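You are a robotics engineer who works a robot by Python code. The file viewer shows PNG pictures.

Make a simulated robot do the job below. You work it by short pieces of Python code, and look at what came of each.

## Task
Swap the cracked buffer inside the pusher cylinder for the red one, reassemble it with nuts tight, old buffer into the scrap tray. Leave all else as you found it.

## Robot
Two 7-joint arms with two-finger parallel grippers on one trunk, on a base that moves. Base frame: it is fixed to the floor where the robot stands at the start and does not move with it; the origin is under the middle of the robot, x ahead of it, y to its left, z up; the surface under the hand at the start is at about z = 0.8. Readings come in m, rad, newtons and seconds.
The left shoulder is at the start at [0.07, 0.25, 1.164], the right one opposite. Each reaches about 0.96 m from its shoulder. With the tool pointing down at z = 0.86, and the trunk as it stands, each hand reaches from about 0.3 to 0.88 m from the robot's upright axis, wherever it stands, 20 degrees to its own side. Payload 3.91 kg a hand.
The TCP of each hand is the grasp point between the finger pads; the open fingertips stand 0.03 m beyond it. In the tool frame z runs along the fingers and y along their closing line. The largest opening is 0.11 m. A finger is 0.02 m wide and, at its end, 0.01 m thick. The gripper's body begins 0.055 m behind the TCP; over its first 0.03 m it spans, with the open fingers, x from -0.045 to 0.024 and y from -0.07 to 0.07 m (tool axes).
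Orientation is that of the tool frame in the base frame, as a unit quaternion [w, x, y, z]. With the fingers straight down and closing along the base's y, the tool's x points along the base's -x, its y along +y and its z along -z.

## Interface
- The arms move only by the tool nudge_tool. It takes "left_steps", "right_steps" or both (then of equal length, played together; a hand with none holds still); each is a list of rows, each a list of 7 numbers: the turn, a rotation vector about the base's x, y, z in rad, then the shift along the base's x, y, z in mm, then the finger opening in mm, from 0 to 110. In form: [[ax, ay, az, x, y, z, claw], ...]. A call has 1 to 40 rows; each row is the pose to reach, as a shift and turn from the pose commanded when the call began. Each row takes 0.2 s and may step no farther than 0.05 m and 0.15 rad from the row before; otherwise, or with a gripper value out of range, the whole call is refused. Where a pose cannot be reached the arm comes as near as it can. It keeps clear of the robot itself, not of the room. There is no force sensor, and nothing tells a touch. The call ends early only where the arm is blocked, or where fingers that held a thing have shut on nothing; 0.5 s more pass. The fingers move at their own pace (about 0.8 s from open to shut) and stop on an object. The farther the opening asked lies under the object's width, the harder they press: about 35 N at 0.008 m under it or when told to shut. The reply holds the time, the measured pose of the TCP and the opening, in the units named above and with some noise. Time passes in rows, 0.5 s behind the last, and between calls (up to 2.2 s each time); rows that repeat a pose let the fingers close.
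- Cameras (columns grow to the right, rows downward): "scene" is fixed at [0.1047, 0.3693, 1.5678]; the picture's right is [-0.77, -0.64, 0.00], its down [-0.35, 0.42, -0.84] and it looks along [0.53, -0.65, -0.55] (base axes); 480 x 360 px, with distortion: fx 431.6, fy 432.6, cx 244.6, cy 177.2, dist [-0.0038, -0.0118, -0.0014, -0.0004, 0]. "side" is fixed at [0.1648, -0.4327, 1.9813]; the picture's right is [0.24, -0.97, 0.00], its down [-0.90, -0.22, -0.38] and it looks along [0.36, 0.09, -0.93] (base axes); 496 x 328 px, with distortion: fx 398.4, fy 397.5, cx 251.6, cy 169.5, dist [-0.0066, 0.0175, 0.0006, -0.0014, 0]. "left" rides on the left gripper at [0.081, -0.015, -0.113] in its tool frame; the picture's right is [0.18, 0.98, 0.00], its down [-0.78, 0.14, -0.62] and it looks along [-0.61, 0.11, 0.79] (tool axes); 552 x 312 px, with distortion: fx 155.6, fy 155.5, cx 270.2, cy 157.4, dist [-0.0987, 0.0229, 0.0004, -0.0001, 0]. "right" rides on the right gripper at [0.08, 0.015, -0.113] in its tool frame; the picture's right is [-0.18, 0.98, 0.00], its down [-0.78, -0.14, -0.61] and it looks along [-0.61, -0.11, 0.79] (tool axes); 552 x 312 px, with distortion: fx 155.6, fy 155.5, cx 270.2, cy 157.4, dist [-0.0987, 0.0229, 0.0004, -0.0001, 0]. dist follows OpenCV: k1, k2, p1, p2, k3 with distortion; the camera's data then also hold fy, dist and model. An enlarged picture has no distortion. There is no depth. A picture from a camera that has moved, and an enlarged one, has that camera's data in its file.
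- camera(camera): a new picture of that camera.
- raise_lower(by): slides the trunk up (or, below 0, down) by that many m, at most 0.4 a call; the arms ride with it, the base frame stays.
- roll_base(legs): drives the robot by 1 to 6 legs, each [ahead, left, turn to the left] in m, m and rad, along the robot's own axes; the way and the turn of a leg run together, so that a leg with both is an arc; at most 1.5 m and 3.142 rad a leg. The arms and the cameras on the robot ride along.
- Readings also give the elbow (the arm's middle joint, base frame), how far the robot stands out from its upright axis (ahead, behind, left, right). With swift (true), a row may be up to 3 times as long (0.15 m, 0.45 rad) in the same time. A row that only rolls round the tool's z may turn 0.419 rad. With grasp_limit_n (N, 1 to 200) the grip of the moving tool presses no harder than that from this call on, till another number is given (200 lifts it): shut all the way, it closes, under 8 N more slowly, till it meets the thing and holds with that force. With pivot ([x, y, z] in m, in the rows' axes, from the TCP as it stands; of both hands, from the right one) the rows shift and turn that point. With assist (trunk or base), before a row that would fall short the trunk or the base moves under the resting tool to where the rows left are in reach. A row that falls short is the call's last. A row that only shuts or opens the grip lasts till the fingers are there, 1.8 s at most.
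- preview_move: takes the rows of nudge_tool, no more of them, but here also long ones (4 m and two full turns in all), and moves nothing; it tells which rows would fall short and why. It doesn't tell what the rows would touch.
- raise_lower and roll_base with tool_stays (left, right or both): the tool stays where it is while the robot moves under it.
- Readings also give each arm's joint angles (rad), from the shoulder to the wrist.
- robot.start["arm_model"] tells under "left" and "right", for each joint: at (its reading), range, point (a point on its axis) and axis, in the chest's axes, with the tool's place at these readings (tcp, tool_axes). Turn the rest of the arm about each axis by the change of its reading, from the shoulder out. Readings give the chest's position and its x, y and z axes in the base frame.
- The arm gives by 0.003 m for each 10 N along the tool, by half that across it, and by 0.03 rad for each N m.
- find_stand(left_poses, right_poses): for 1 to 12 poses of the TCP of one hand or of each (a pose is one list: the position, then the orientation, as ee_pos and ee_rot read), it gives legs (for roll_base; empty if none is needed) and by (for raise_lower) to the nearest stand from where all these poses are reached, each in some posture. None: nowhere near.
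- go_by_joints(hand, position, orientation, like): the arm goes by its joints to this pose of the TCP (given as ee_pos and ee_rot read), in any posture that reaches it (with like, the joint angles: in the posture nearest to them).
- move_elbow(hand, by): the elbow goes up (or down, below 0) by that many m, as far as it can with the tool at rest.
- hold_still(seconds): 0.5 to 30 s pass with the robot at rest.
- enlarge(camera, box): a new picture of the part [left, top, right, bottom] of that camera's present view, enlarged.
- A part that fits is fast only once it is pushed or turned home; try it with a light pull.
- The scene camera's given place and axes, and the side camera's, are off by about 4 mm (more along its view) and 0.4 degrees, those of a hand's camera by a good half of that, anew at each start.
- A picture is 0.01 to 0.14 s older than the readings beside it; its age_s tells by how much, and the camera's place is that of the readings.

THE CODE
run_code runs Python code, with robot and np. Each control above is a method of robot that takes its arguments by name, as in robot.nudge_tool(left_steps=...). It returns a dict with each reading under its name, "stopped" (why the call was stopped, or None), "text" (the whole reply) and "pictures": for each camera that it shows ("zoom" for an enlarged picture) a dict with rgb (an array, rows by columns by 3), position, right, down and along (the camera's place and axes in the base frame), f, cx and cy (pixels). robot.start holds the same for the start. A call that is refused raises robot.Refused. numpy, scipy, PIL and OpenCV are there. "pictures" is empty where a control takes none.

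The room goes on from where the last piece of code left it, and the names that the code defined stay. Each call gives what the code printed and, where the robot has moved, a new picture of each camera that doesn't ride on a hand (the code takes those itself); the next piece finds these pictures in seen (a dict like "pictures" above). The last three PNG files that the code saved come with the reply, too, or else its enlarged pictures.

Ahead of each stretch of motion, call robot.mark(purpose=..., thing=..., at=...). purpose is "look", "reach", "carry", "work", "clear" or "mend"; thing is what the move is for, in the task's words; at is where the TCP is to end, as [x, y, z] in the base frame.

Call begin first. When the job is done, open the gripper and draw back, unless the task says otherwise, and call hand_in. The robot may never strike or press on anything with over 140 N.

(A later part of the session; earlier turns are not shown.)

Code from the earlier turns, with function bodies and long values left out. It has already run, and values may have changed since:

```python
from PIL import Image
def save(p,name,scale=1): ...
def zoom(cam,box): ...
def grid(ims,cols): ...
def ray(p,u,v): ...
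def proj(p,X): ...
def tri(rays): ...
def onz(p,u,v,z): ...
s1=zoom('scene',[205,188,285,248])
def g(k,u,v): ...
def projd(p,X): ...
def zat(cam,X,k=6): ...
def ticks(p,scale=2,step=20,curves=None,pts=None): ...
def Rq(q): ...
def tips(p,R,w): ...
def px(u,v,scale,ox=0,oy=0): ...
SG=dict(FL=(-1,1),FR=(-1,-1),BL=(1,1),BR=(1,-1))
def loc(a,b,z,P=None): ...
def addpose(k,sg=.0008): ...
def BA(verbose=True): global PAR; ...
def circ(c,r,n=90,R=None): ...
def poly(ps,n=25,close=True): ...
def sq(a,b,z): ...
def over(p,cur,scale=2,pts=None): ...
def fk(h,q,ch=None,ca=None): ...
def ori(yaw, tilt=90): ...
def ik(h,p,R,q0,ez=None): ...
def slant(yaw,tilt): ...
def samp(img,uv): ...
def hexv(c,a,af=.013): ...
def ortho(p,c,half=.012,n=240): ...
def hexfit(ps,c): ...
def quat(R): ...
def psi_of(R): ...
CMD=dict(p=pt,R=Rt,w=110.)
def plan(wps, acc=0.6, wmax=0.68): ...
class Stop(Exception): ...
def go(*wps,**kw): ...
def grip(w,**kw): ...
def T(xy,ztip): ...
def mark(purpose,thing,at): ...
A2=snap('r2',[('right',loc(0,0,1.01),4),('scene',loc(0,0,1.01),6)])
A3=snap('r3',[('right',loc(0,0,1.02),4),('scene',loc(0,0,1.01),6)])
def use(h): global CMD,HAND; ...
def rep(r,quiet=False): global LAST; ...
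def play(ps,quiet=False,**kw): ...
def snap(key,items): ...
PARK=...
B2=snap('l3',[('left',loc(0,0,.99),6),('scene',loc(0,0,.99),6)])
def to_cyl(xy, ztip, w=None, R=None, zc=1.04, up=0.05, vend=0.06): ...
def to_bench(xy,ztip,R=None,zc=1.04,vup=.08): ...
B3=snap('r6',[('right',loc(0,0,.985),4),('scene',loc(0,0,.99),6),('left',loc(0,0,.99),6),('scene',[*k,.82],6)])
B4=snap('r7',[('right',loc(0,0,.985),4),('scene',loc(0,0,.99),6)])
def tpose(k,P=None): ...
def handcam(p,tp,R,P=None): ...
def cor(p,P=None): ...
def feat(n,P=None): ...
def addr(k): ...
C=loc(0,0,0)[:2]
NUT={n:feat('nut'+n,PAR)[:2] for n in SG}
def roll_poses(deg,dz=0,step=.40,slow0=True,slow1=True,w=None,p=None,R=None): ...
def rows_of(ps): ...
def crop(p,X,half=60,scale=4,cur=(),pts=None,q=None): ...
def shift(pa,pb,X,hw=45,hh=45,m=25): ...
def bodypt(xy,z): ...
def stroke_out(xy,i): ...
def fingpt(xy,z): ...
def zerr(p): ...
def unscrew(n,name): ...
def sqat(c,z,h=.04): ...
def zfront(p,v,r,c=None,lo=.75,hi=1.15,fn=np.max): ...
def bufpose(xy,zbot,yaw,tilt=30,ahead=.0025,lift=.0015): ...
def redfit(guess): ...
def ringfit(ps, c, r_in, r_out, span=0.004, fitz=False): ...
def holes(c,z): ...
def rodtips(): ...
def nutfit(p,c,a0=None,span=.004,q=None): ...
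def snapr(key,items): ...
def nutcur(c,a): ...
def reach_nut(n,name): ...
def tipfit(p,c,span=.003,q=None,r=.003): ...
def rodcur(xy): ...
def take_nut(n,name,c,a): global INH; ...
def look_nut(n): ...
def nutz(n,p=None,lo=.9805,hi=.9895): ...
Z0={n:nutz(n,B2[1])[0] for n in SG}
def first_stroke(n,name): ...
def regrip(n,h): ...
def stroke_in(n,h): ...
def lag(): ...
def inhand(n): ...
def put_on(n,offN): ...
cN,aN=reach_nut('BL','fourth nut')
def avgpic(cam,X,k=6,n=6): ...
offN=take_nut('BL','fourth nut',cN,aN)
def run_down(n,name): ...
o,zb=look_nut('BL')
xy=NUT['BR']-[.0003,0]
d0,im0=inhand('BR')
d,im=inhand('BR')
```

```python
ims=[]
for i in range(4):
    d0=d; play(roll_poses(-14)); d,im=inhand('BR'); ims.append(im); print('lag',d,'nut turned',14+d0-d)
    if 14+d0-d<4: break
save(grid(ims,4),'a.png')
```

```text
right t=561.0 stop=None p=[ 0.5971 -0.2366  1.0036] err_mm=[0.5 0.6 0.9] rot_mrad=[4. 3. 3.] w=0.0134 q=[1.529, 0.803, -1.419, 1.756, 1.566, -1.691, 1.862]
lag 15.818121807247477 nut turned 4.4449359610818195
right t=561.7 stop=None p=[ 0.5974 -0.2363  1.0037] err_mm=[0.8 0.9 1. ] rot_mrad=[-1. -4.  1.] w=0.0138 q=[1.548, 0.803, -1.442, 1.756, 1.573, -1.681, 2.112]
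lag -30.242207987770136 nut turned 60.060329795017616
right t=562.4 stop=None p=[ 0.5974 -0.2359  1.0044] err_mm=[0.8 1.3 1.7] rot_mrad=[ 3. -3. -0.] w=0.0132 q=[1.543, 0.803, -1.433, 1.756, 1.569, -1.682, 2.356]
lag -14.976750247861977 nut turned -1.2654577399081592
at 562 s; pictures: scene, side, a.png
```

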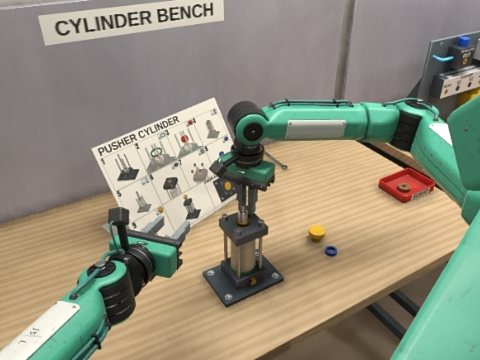

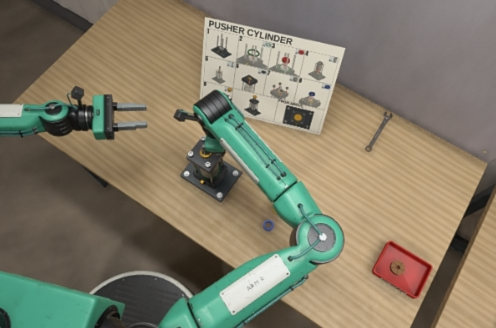

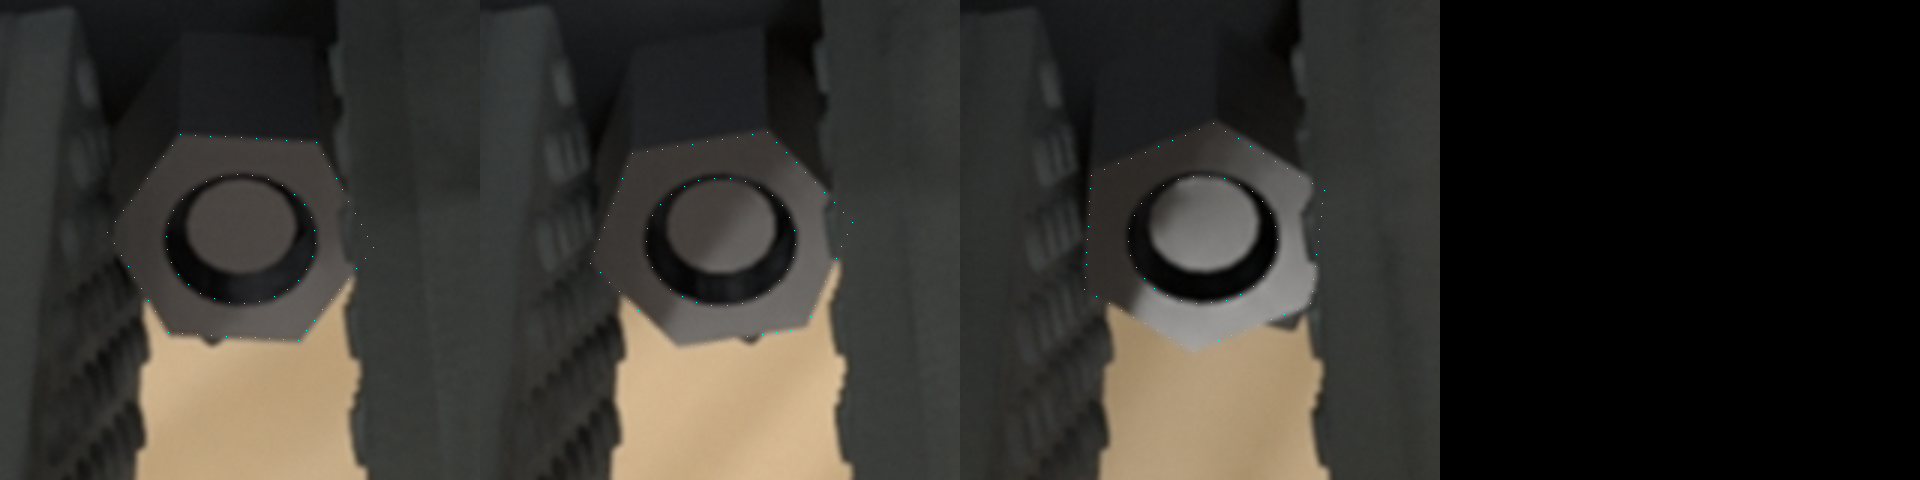

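```python
mark('clear','second nut',T(NUT['BR'],.995)); grip(21)
xy=NUT['FR']+[.0002,0]; mark('reach','third nut',T(xy,.9727))
go(dict(p=T(CMD['p'],.986),v=.06),dict(p=T(CMD['p'],.996),b=.008,v=.1),dict(p=T(loc(0,-.043,0),.998),R=ori(-61),b=.015,v=.1),dict(p=T(xy,.996),R=ori(-42.4),b=.008,v=.1),dict(p=T(xy,.986),v=.06),dict(p=T(xy,.9727),v=.04))
d0,im0=inhand('FR'); print('before',d0)
mark('work','third nut',T(xy,.9727))
play([(CMD['p'],CMD['R'],0)]+roll_poses(-28,0,step=.12,slow0=False,slow1=False,w=0))
d,im=inhand('FR'); print('after: lag',d,'nut turned',(28+d0-d+15)%60-15); save(np.clip(grid([im0,im],2)*1.7,0,255).astype(np.uint8),'a.png')
```

```text
right t=563.3 stop=None p=[ 0.5969 -0.2362  1.0043] err_mm=[0.3 1.  1.6] rot_mrad=[ 3.  0. -3.] w=0.0214 q=[1.541, 0.803, -1.433, 1.756, 1.569, -1.684, 2.358]
right t=565.7 stop=None p=[ 0.5427 -0.2157  1.0024] err_mm=[ 0.2  2.1 -0.3] rot_mrad=[3. 3. 1.] w=0.0214 q=[1.532, 0.836, -1.419, 1.932, 1.59, -1.693, 1.833]
before 0.7442818989919471
right t=567.5 stop=None p=[ 0.5428 -0.2172  1.0036] err_mm=[0.3 0.6 0.9] rot_mrad=[1. 4. 6.] w=0.0138 q=[1.543, 0.841, -1.433, 1.932, 1.597, -1.684, 2.314]
after: lag 24.7451661660632 nut turned 3.999115732928747
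at 567 s; pictures: scene, side, a.png
```

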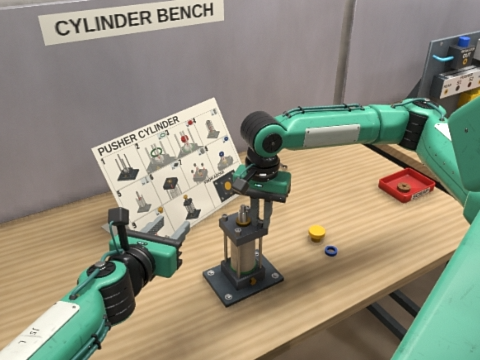

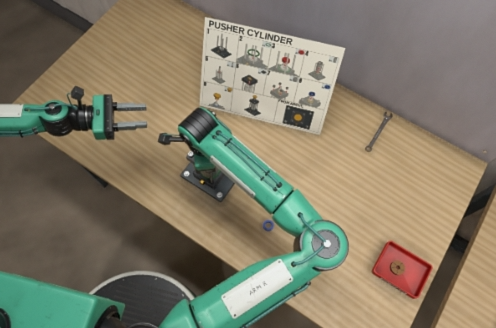

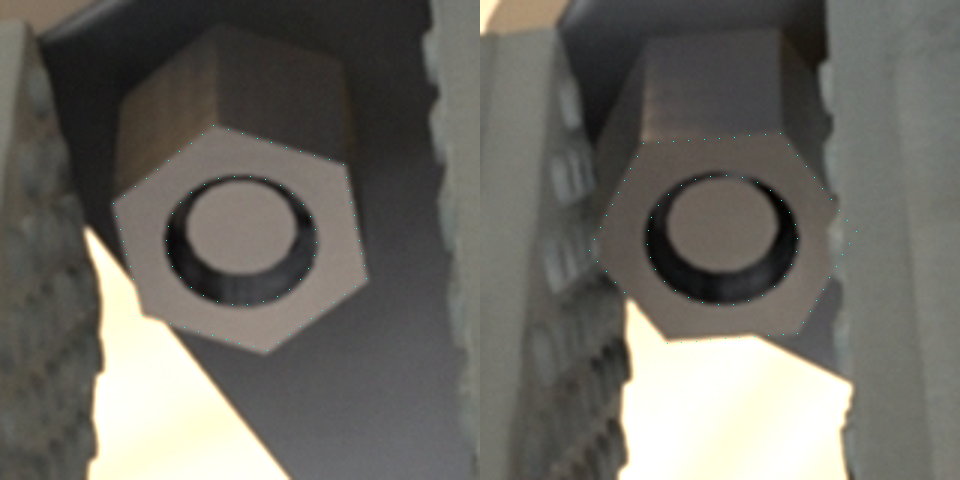

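```python
mark('clear','third nut',T(NUT['FR'],1.03)); grip(22)
k=PARK['ring']; p=CMD['p']; mark('reach','blue ring',T(k,.8022)); mid=k+(p[:2]-k)*.3
go(dict(p=T(p,1.0),v=.1),dict(p=T(p,1.03),b=.025),dict(p=T(mid,1.0),b=.06,w=46,R=ori(-40)),dict(p=T(k,.87),b=.03,R=ori(-19.5)),dict(p=T(k,.82),v=.12))
G1=snapr('g1',[('right',[*k,.809],5),('scene',[*k,.81],6)]); c=ringfit([G1[0]],[*k,.8093],.011,.016); tp,R=tpose('g1'); off=(c-tp-R[:,2]*.03)[:2]; print(c,off*1000)
E2=avgpic('scene',loc(0,0,.99),n=4)
for n in SG:
    z,a,im=nutz(n,E2); print(n,round((z-Z0[n])*1000,2),a)
save(grid([over(p,[circ(c,.011),circ(c,.016)],1.5) for p in G1+[E2]],2),'a.png')
```

```text
right t=568.0 stop=None p=[ 0.5424 -0.2187  1.0036] err_mm=[-0.1 -0.9  0.9] rot_mrad=[-4. -2.  3.] w=0.0219 q=[1.545, 0.841, -1.435, 1.936, 1.59, -1.688, 2.32]
right t=571.7 stop=None p=[ 0.4601 -0.4105  0.849 ] err_mm=[-1.7  2.6 -1. ] rot_mrad=[0. 0. 1.] w=0.046 q=[1.267, 1.346, -1.56, 2.047, 1.375, -1.346, 1.066]
[ 0.4612 -0.4125  0.8093] [ 0.9087 -1.6778]
FL -0.04 3.0000000000000004
FR 0.04 -16.0
BL -0.04 -3.0000000000000004
BR -0.04 -8.0
at 572 s; pictures: scene, side, a.png
```

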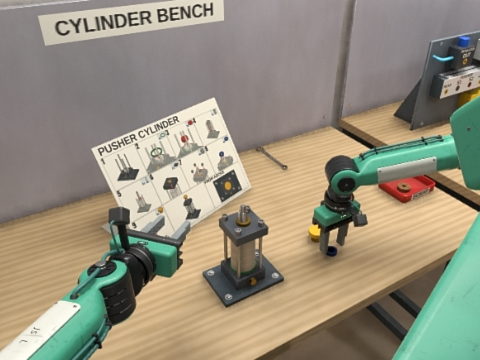

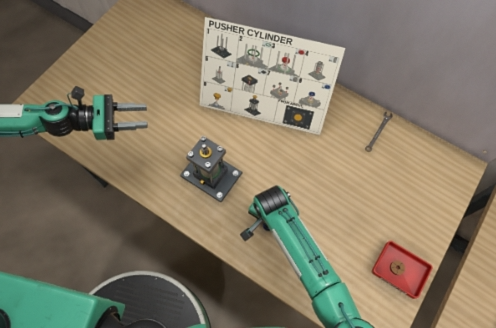

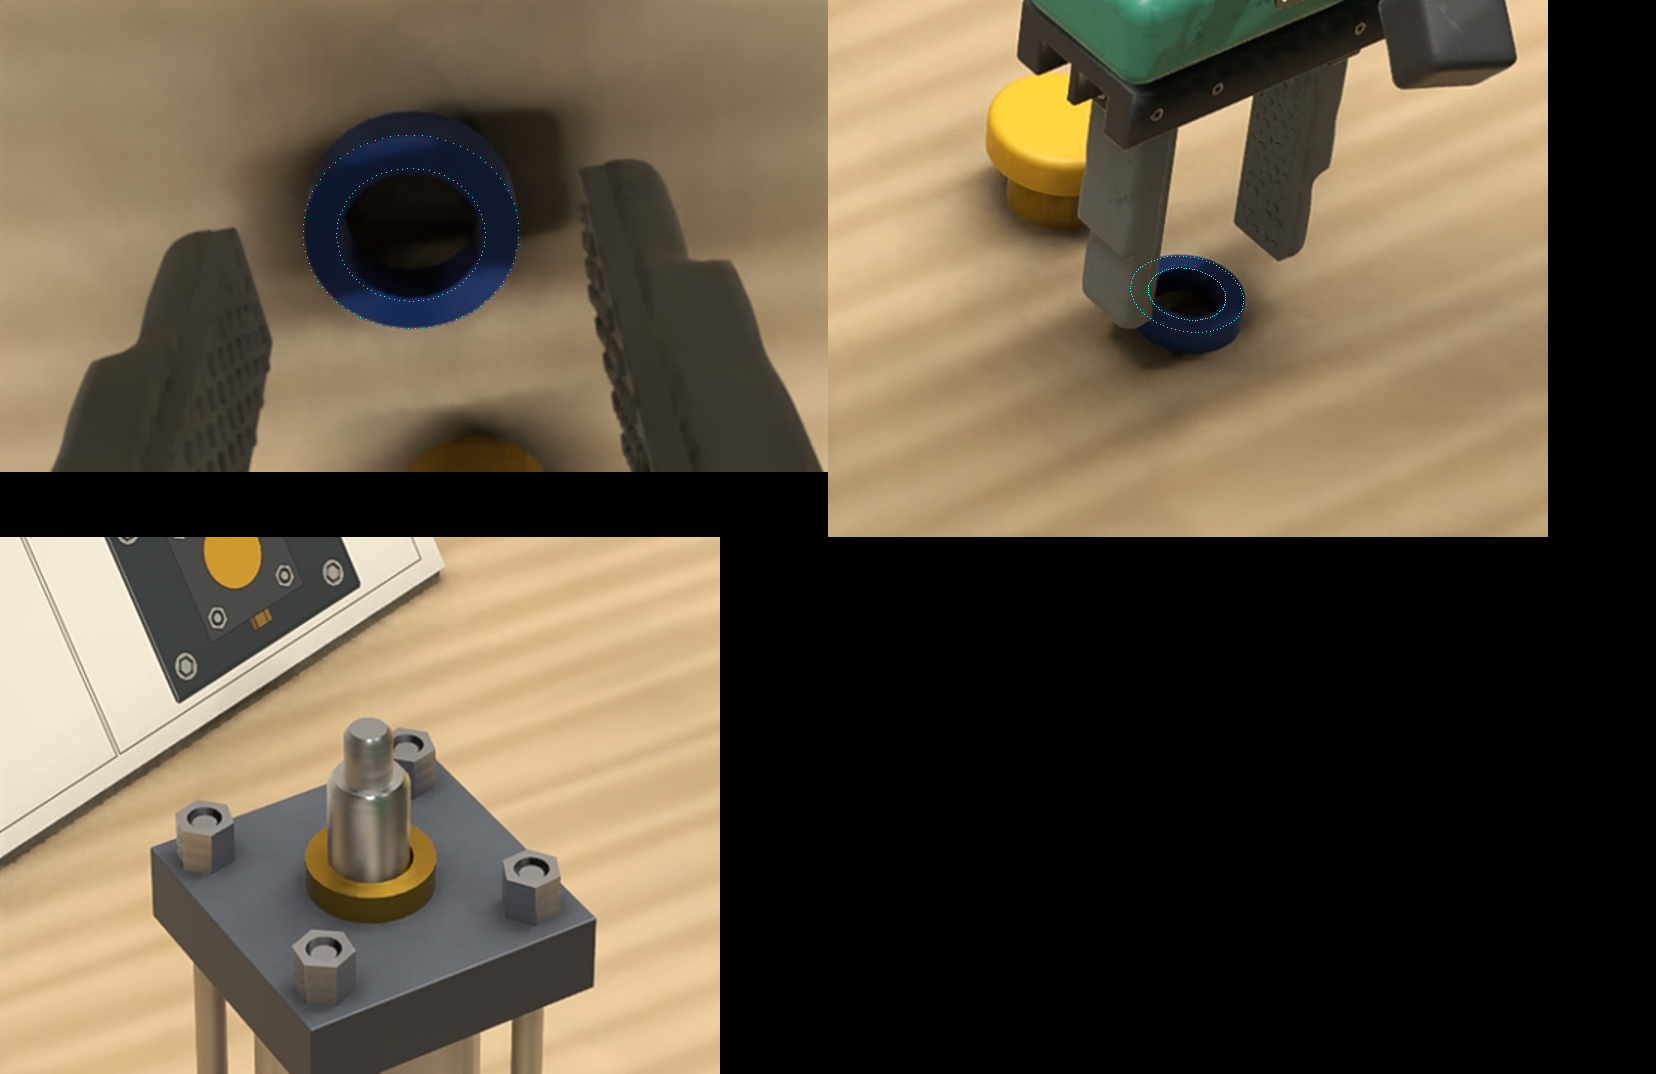

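```python
k2=CMD['p'][:2]+off*.8
go(dict(p=T(k2,.8027),v=.04)); grip(0); assert .028<LAST['right_gripper_width']<.033
G2=snapr('g2',[('right',[*k,.809],5)]); RH=tpose('g2')[0][2]-.03-.8003; print('tips above ring bottom',RH)
mark('carry','blue ring',T(C,.978))
to_cyl(C,1.0085+RH,zc=1.035,vend=.035)
G3=snapr('g3',[('right',loc(0,0,1.017),6),('scene',loc(0,0,1.0),6),('side',loc(0,0,1.0),6),('left',loc(0,0,1.0),6)])
zr=tpose('g3')[0][2]-.03-RH+.009; print(zr)
cr=ringfit([G3[0]],[*C,zr],.0104,.016,span=.003); st,s=tipfit(G3[0],[*C,1.018],r=.0044); print(cr,st,(cr-st)*1000)
save(grid([crop(p,[*C,1.012],100,3.5,cur=[circ(cr,.0104),circ(cr,.016),circ(st,.0044,30)]) for p in G3],2),'a.png')
```

```text
right t=572.8 stop=None p=[ 0.4622 -0.4139  0.8324] err_mm=[-0.3  0.5 -0.3] rot_mrad=[0. 0. 1.] w=0.046 q=[1.239, 1.335, -1.571, 2.025, 1.354, -1.314, 1.059]
right t=573.3 stop=None p=[ 0.4625 -0.4139  0.8321] err_mm=[-0.   0.5 -0.6] rot_mrad=[2. 2. 1.] w=0.0308 q=[1.239, 1.335, -1.571, 2.023, 1.356, -1.314, 1.058]
tips above ring bottom 0.0020576457457629482
right t=577.6 stop=None p=[ 0.5786 -0.1991  1.0397] err_mm=[-0.7  1.1 -0.9] rot_mrad=[0. 2. 1.] w=0.0308 q=[1.576, 0.745, -1.386, 1.798, 1.616, -1.751, 1.4]
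1.0166096441636725
[ 0.5773 -0.1984  1.0166] [ 0.5787 -0.1994  1.018 ] [-1.425   0.925  -1.3904]
at 578 s; pictures: scene, side, a.png
```

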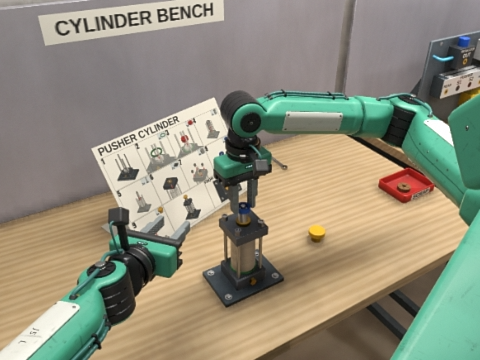

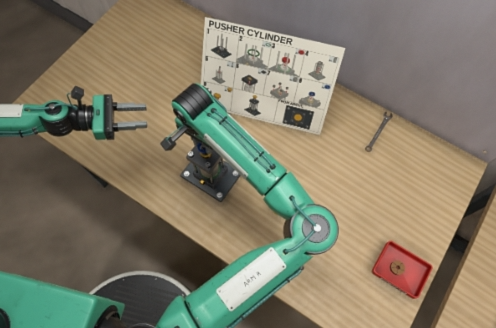

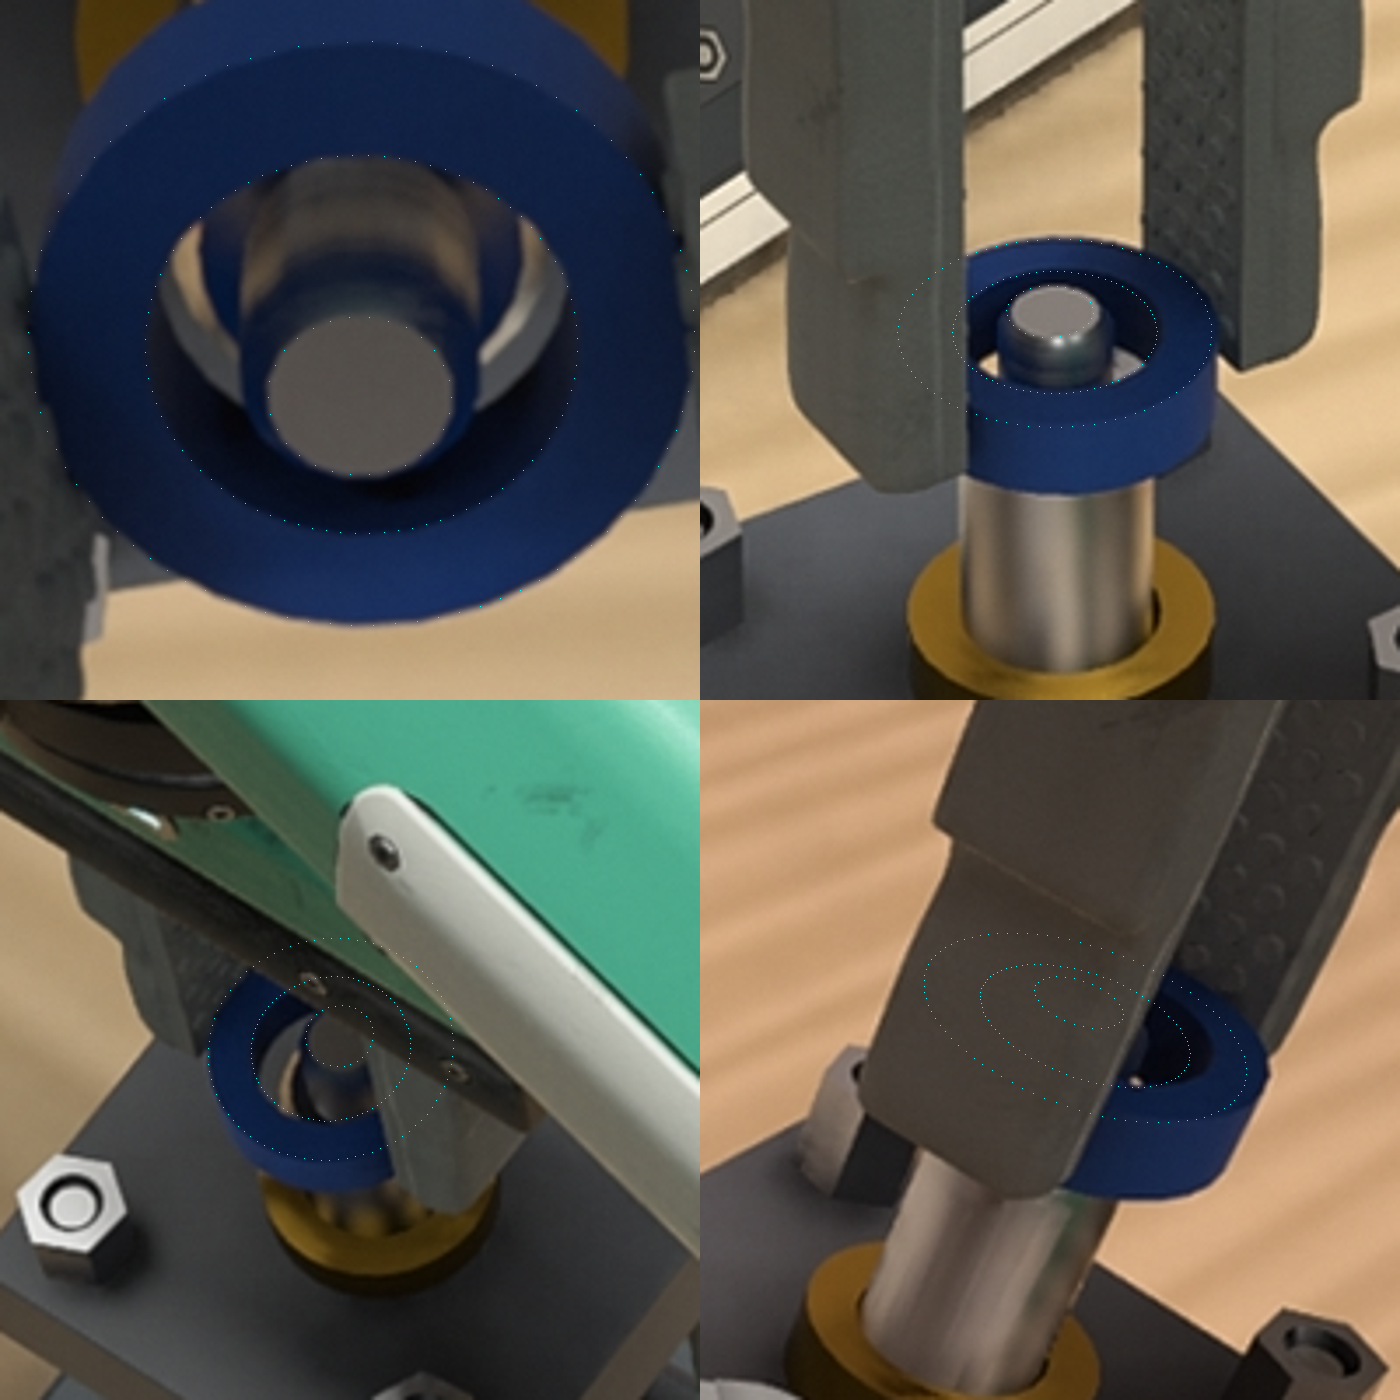

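```python
c2_=C+[.0011,-.0007]
go(dict(p=T(c2_,1.0068+RH),v=.015),dict(p=T(c2_,.996+RH),v=.015))
G4=snapr('g4',[('right',loc(0,0,1.0),4),('scene',loc(0,0,.99),6)]); e=zerr(G4[0]); print(e); ims=[over(p,[],1.5) for p in G4]
if e<1.5:
    go(dict(p=T(c2_,.9765+RH),v=.03),dict(p=T(c2_,.9765+RH-.004),v=.015))
    G5=snapr('g5',[('right',loc(0,0,.985),4),('scene',loc(0,0,.99),6)]); print(zerr(G5[0])); ims+=[over(p,[circ([*C,.9855],.016)],1.5) for p in G5+B4]
save(grid(ims,2),'a.png')
```

```text
right t=578.9 stop=None p=[ 0.5805 -0.2015  1.0271] err_mm=[ 0.1 -0.6 -1. ] rot_mrad=[0. 2. 1.] w=0.0308 q=[1.557, 0.749, -1.391, 1.798, 1.599, -1.735, 1.391]
-0.3149241931788005
right t=580.1 stop=None p=[ 0.5797 -0.2016  1.011 ] err_mm=[-0.7 -0.7  6.4] rot_mrad=[ 2. -0.  1.] w=0.0308 q=[1.529, 0.752, -1.401, 1.801, 1.571, -1.71, 1.389]
6.485075806821117
at 580 s; pictures: scene, side, a.png
```

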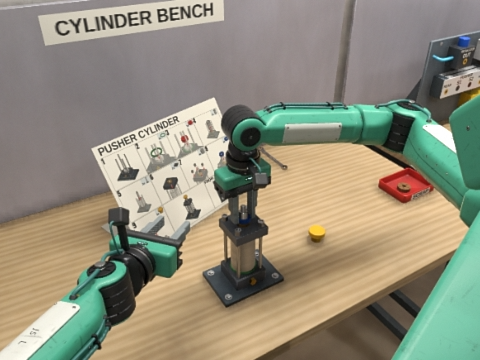

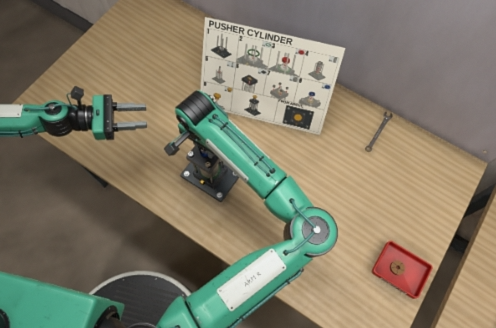

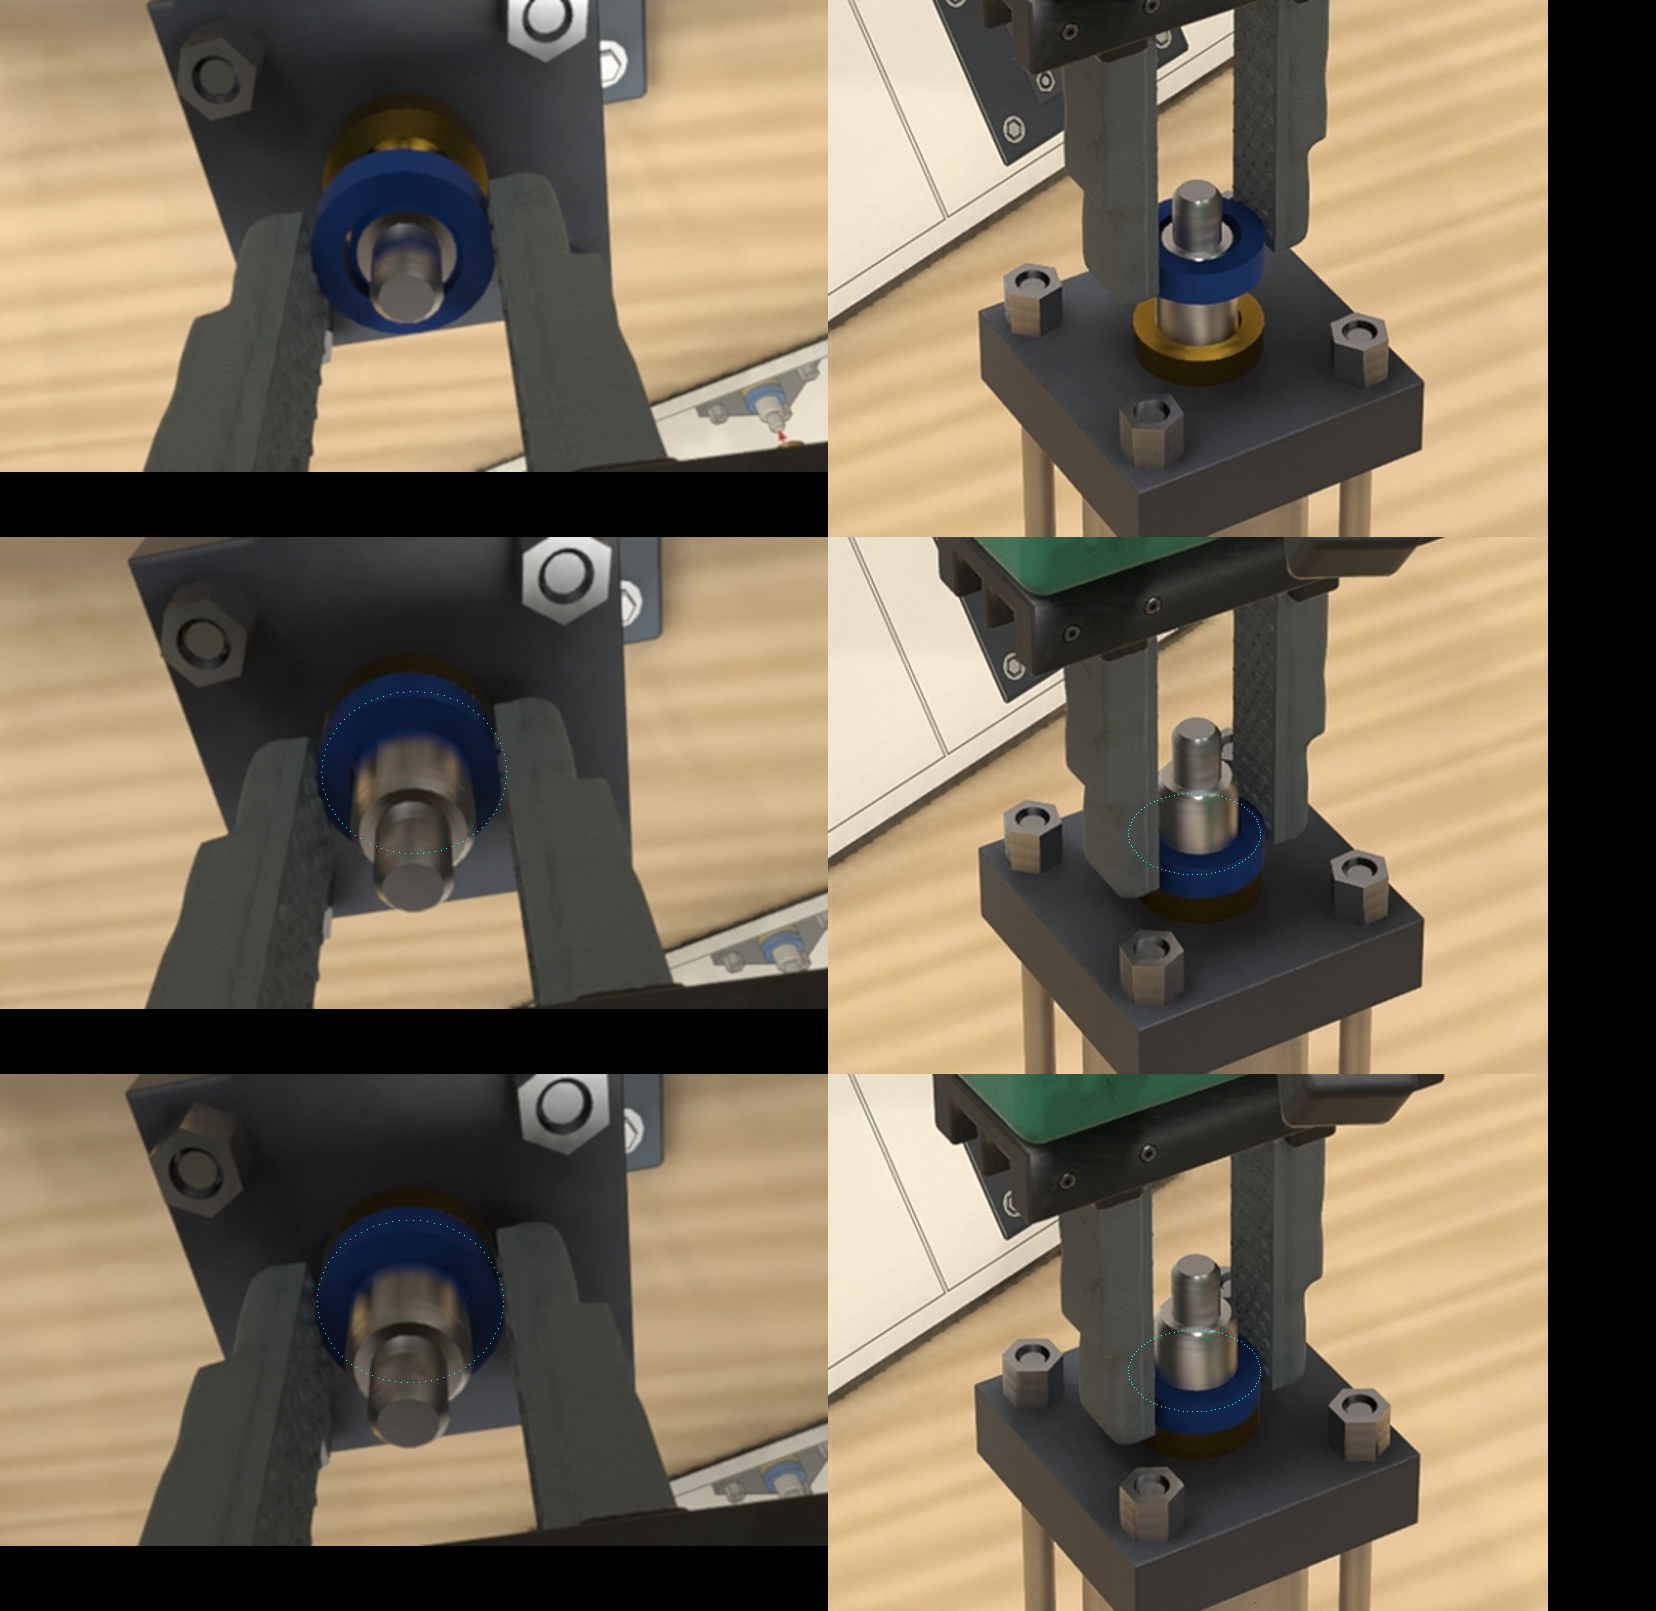

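```python
mark('work','blue ring',T(c2_,.9828))
go(dict(p=T(c2_,.9828),v=.015))
G6=snapr('g6',[('right',loc(0,0,.985),4),('scene',loc(0,0,.99),6)]); print(zerr(G6[0]))
fp=T(c2_,.981)+ori(-19.5)@np.array([.005,.024,.026])
print(shift(G5[1],G6[1],fp,22,14,10),shift(G5[1],G6[1],fp+[0,0,.09],40,20,10))
save(grid([crop(p,[*C,.98],60,6) for p in (G5[1],G6[1])],2),'a.png')
```

```text
right t=581.1 stop=None p=[ 0.5795 -0.2008  1.0123] err_mm=[-0.9  0.1 -0.5] rot_mrad=[0. 2. 1.] w=0.0308 q=[1.532, 0.749, -1.398, 1.799, 1.576, -1.716, 1.391]
0.09272155258432946
(array([-2.9879, -3.283 ]), np.float32(0.9783795)) (array([-4.5588, -3.8572]), np.float32(0.9879296))
at 581 s; pictures: scene, side, a.png
```

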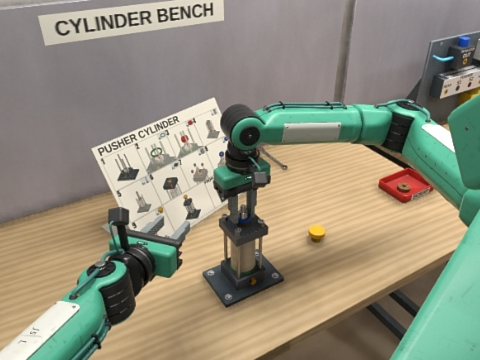

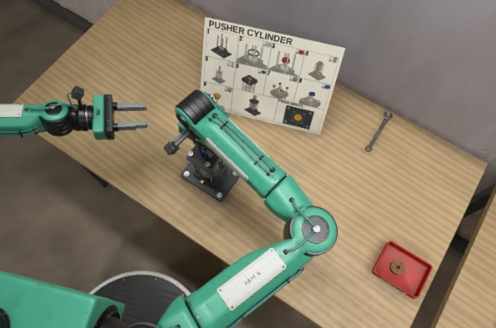

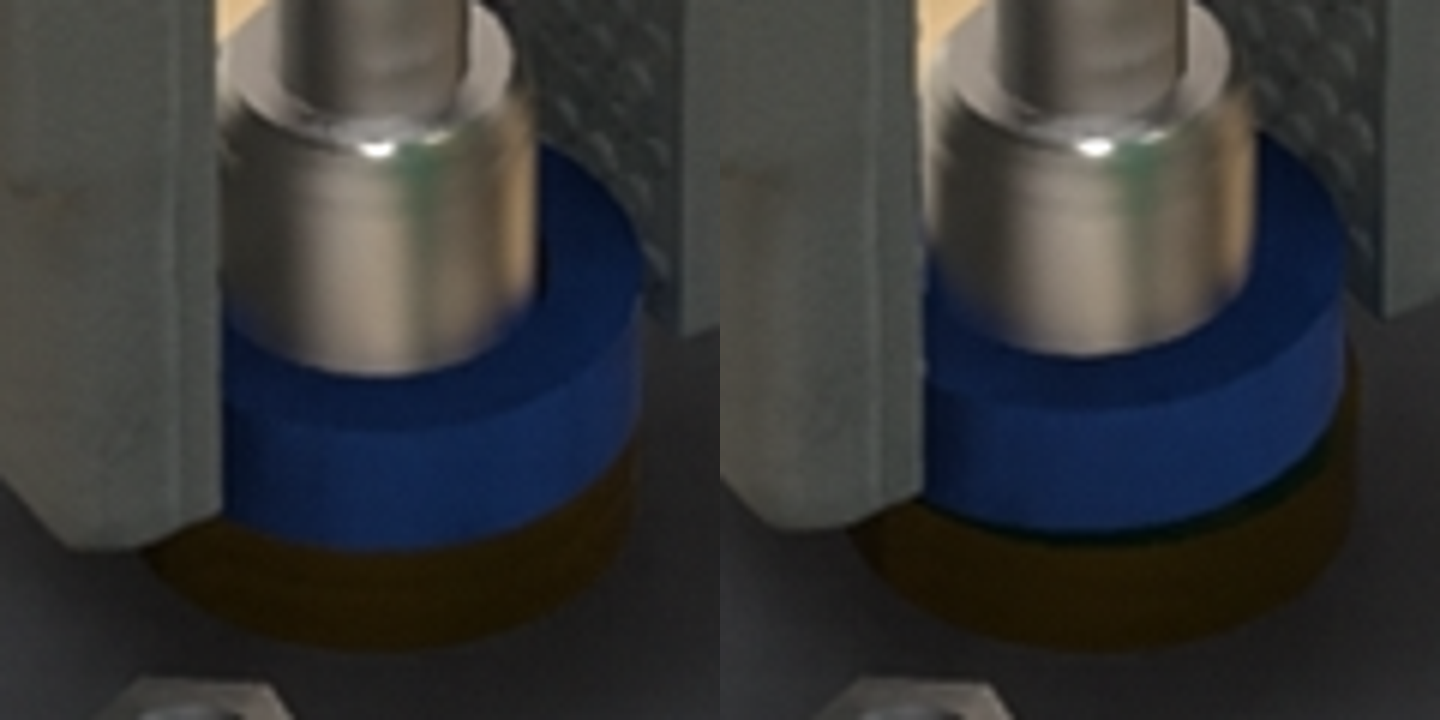

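```python
def edges(p,z):
    q=cor(p); rt=np.array([-.772,-.635,0]); s=np.arange(-.019,.019,.00005); pts=np.array([*C,z])+s[:,None]*rt
    v=np.mean([samp(p['rgb'],proj(q,pts+[0,0,dz])) for dz in (-.001,0,.001)],0); b=v[:,2]-v[:,0]; g=np.convolve(np.gradient(b),np.ones(9)/9,'same')
    L=s<-.013; Rr=s>.013; return (s[L][g[L].argmax()]*1000).round(2),(s[Rr][g[Rr].argmin()]*1000).round(2)
for nm,p in [('start',s1),('knob gripped',A2[1]),('piston up',A3[1]),('piston down',B2[1]),('before grip',B3[1]),('gripped',B4[1]),('now pressed',G5[1])]: print(nm,edges(p,.981),edges(p,.9825))
save(grid([crop(p,[*C,.982],55,5) for p in (s1,A3[1],B2[1],B3[1],B4[1],G5[1])],3),'a.png')
save(np.clip(grid([crop(p,[*C,.982],90,4) for p in (B3[0],B4[0])],2)*1.8,0,255).astype(np.uint8),'b.png')
```

```text
start (np.float64(-16.0), np.float64(15.6)) (np.float64(-16.05), np.float64(15.6))
knob gripped (np.float64(-15.75), np.float64(16.2)) (np.float64(-15.75), np.float64(16.2))
piston up (np.float64(-15.8), np.float64(16.2)) (np.float64(-15.8), np.float64(16.2))
piston down (np.float64(-15.8), np.float64(15.9)) (np.float64(-15.55), np.float64(15.85))
before grip (np.float64(-15.8), np.float64(15.95)) (np.float64(-15.45), np.float64(15.95))
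gripped (np.float64(-18.3), np.float64(15.95)) (np.float64(-18.05), np.float64(15.85))
now pressed (np.float64(-17.65), np.float64(16.95)) (np.float64(-17.65), np.float64(16.7))
at 581 s; pictures: a.png, b.png
```

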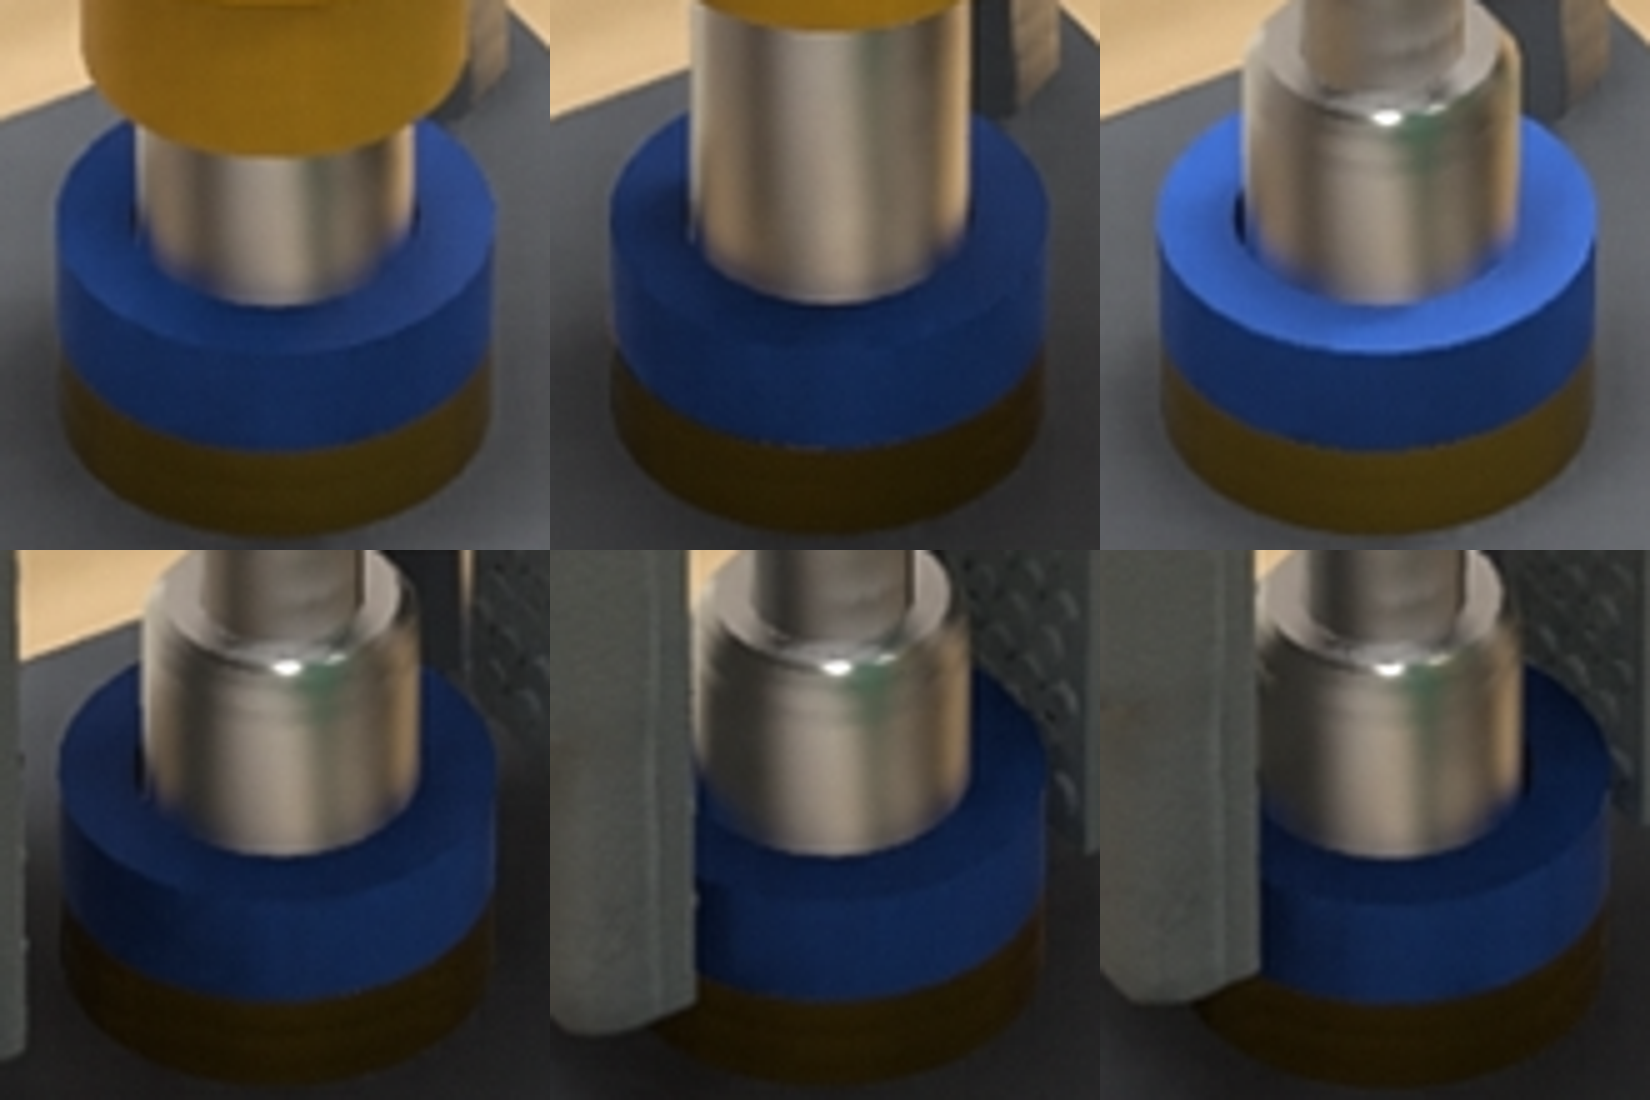

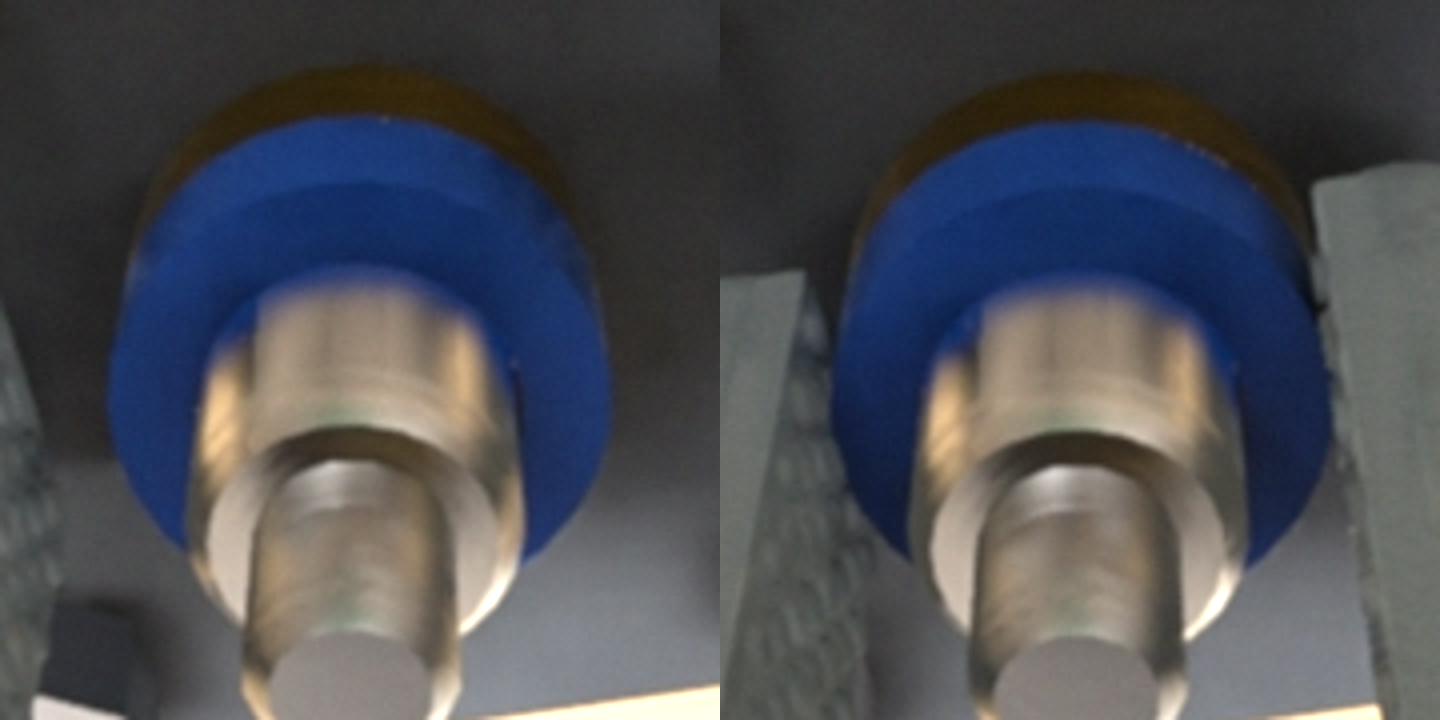

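```python
c3_=c2_+[-.0006,-.0003]
go(dict(p=T(c3_,.989),v=.03))
ps=plan([dict(p=T(c3_,.9705),v=.02)]); play(ps+[ps[-1]]*2)
G7=snapr('g7',[('right',loc(0,0,.985),4),('scene',loc(0,0,.99),6)]); e=zerr(G7[0]); print(e); zt=.9705+e/1000
go(dict(p=T(c3_,zt+.0018),v=.02))
G8=snapr('g8',[('right',loc(0,0,.985),4),('scene',loc(0,0,.99),6)]); print(zerr(G8[0]))
save(grid([crop(p,[*C,.98],60,6) for p in (G7[1],G8[1])],2),'a.png')
```

```text
right t=581.8 stop=None p=[ 0.5787 -0.201   1.0195] err_mm=[-1.1  0.2  0.5] rot_mrad=[2. 2. 1.] w=0.0308 q=[1.555, 0.754, -1.412, 1.801, 1.593, -1.714, 1.391]
right t=583.2 stop=None p=[ 0.5807 -0.2008  1.0112] err_mm=[ 0.9  0.4 10.7] rot_mrad=[ 3. -7. -3.] w=0.0308 q=[1.539, 0.754, -1.414, 1.801, 1.574, -1.702, 1.388]
10.192721552584105
right t=584.3 stop=None p=[ 0.5803 -0.202   1.0115] err_mm=[ 0.5 -0.8 -1. ] rot_mrad=[ 3.  4. -1.] w=0.0308 q=[1.541, 0.754, -1.41, 1.805, 1.581, -1.707, 1.391]
-0.6999999999999229
at 584 s; pictures: scene, side, a.png
```

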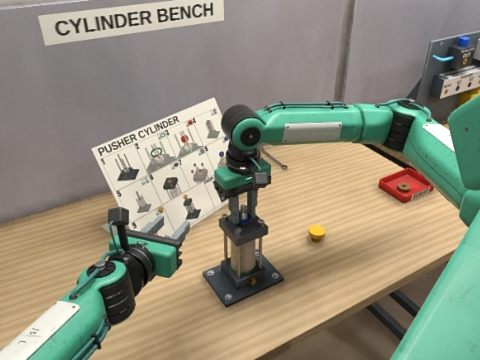

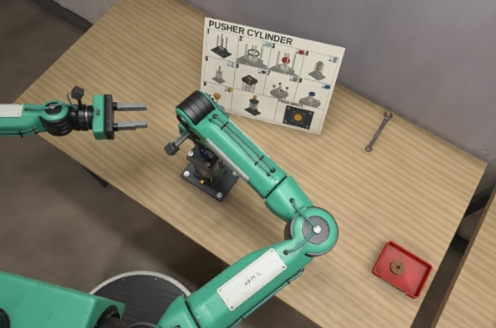

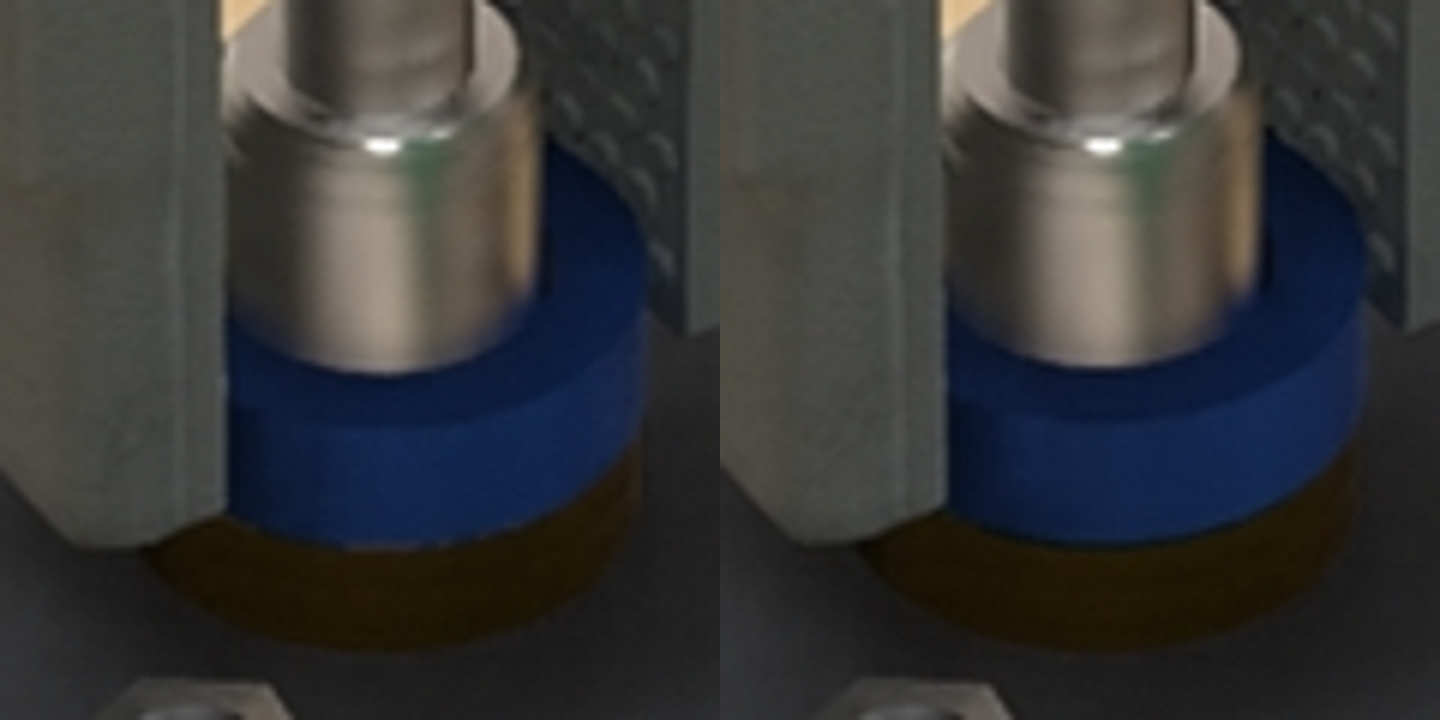

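```python
go(dict(p=T(c3_,.9785),v=.02))
mark('clear','blue ring',T(C,1.03)); grip(44)
k=PARK['knob']; p=CMD['p']; mark('reach','yellow knob',T(k,.812)); mid=k+(p[:2]-k)*.3
go(dict(p=T(p,1.022),v=.1),dict(p=T(p,1.047),b=.022),dict(p=T(mid,1.02),b=.06,w=60),dict(p=T(k,.89),b=.03),dict(p=T(k,.843),v=.12))
H1=snapr('h1',[('right',[*k,.83],4),('scene',[*k,.82],6),('scene',loc(0,0,.99),6),('side',loc(0,0,.99),6)])
print(shift(B3[3],H1[1],[*k,.81],25,20,20))
save(grid([over(p,[circ([*k,.8203],.022),circ([*k,.831],.022),circ([*k,.8003],.014),circ([*C,.9855],.016),circ([*C,1.018],.0044,24)],1.5) for p in H1],2),'a.png')
```

```text
right t=584.9 stop=None p=[ 0.5793 -0.2024  1.0106] err_mm=[-0.5 -1.2  2.1] rot_mrad=[ 3. -5. -1.] w=0.0308 q=[1.539, 0.756, -1.412, 1.806, 1.574, -1.703, 1.391]
right t=585.6 stop=None p=[ 0.5794 -0.2013  1.0083] err_mm=[-0.4 -0.1 -0.2] rot_mrad=[ 3. -5. -1.] w=0.0434 q=[1.534, 0.756, -1.414, 1.808, 1.573, -1.702, 1.393]
right t=589.1 stop=None p=[ 0.5183 -0.431   0.8748] err_mm=[-0.1  2.1  1.8] rot_mrad=[ 0.  2. -1.] w=0.06 q=[1.293, 1.265, -1.478, 1.876, 1.438, -1.429, 0.96]
(array([-2.5942, 18.7057]), np.float32(0.9253481))
at 589 s; pictures: scene, side, a.png
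```

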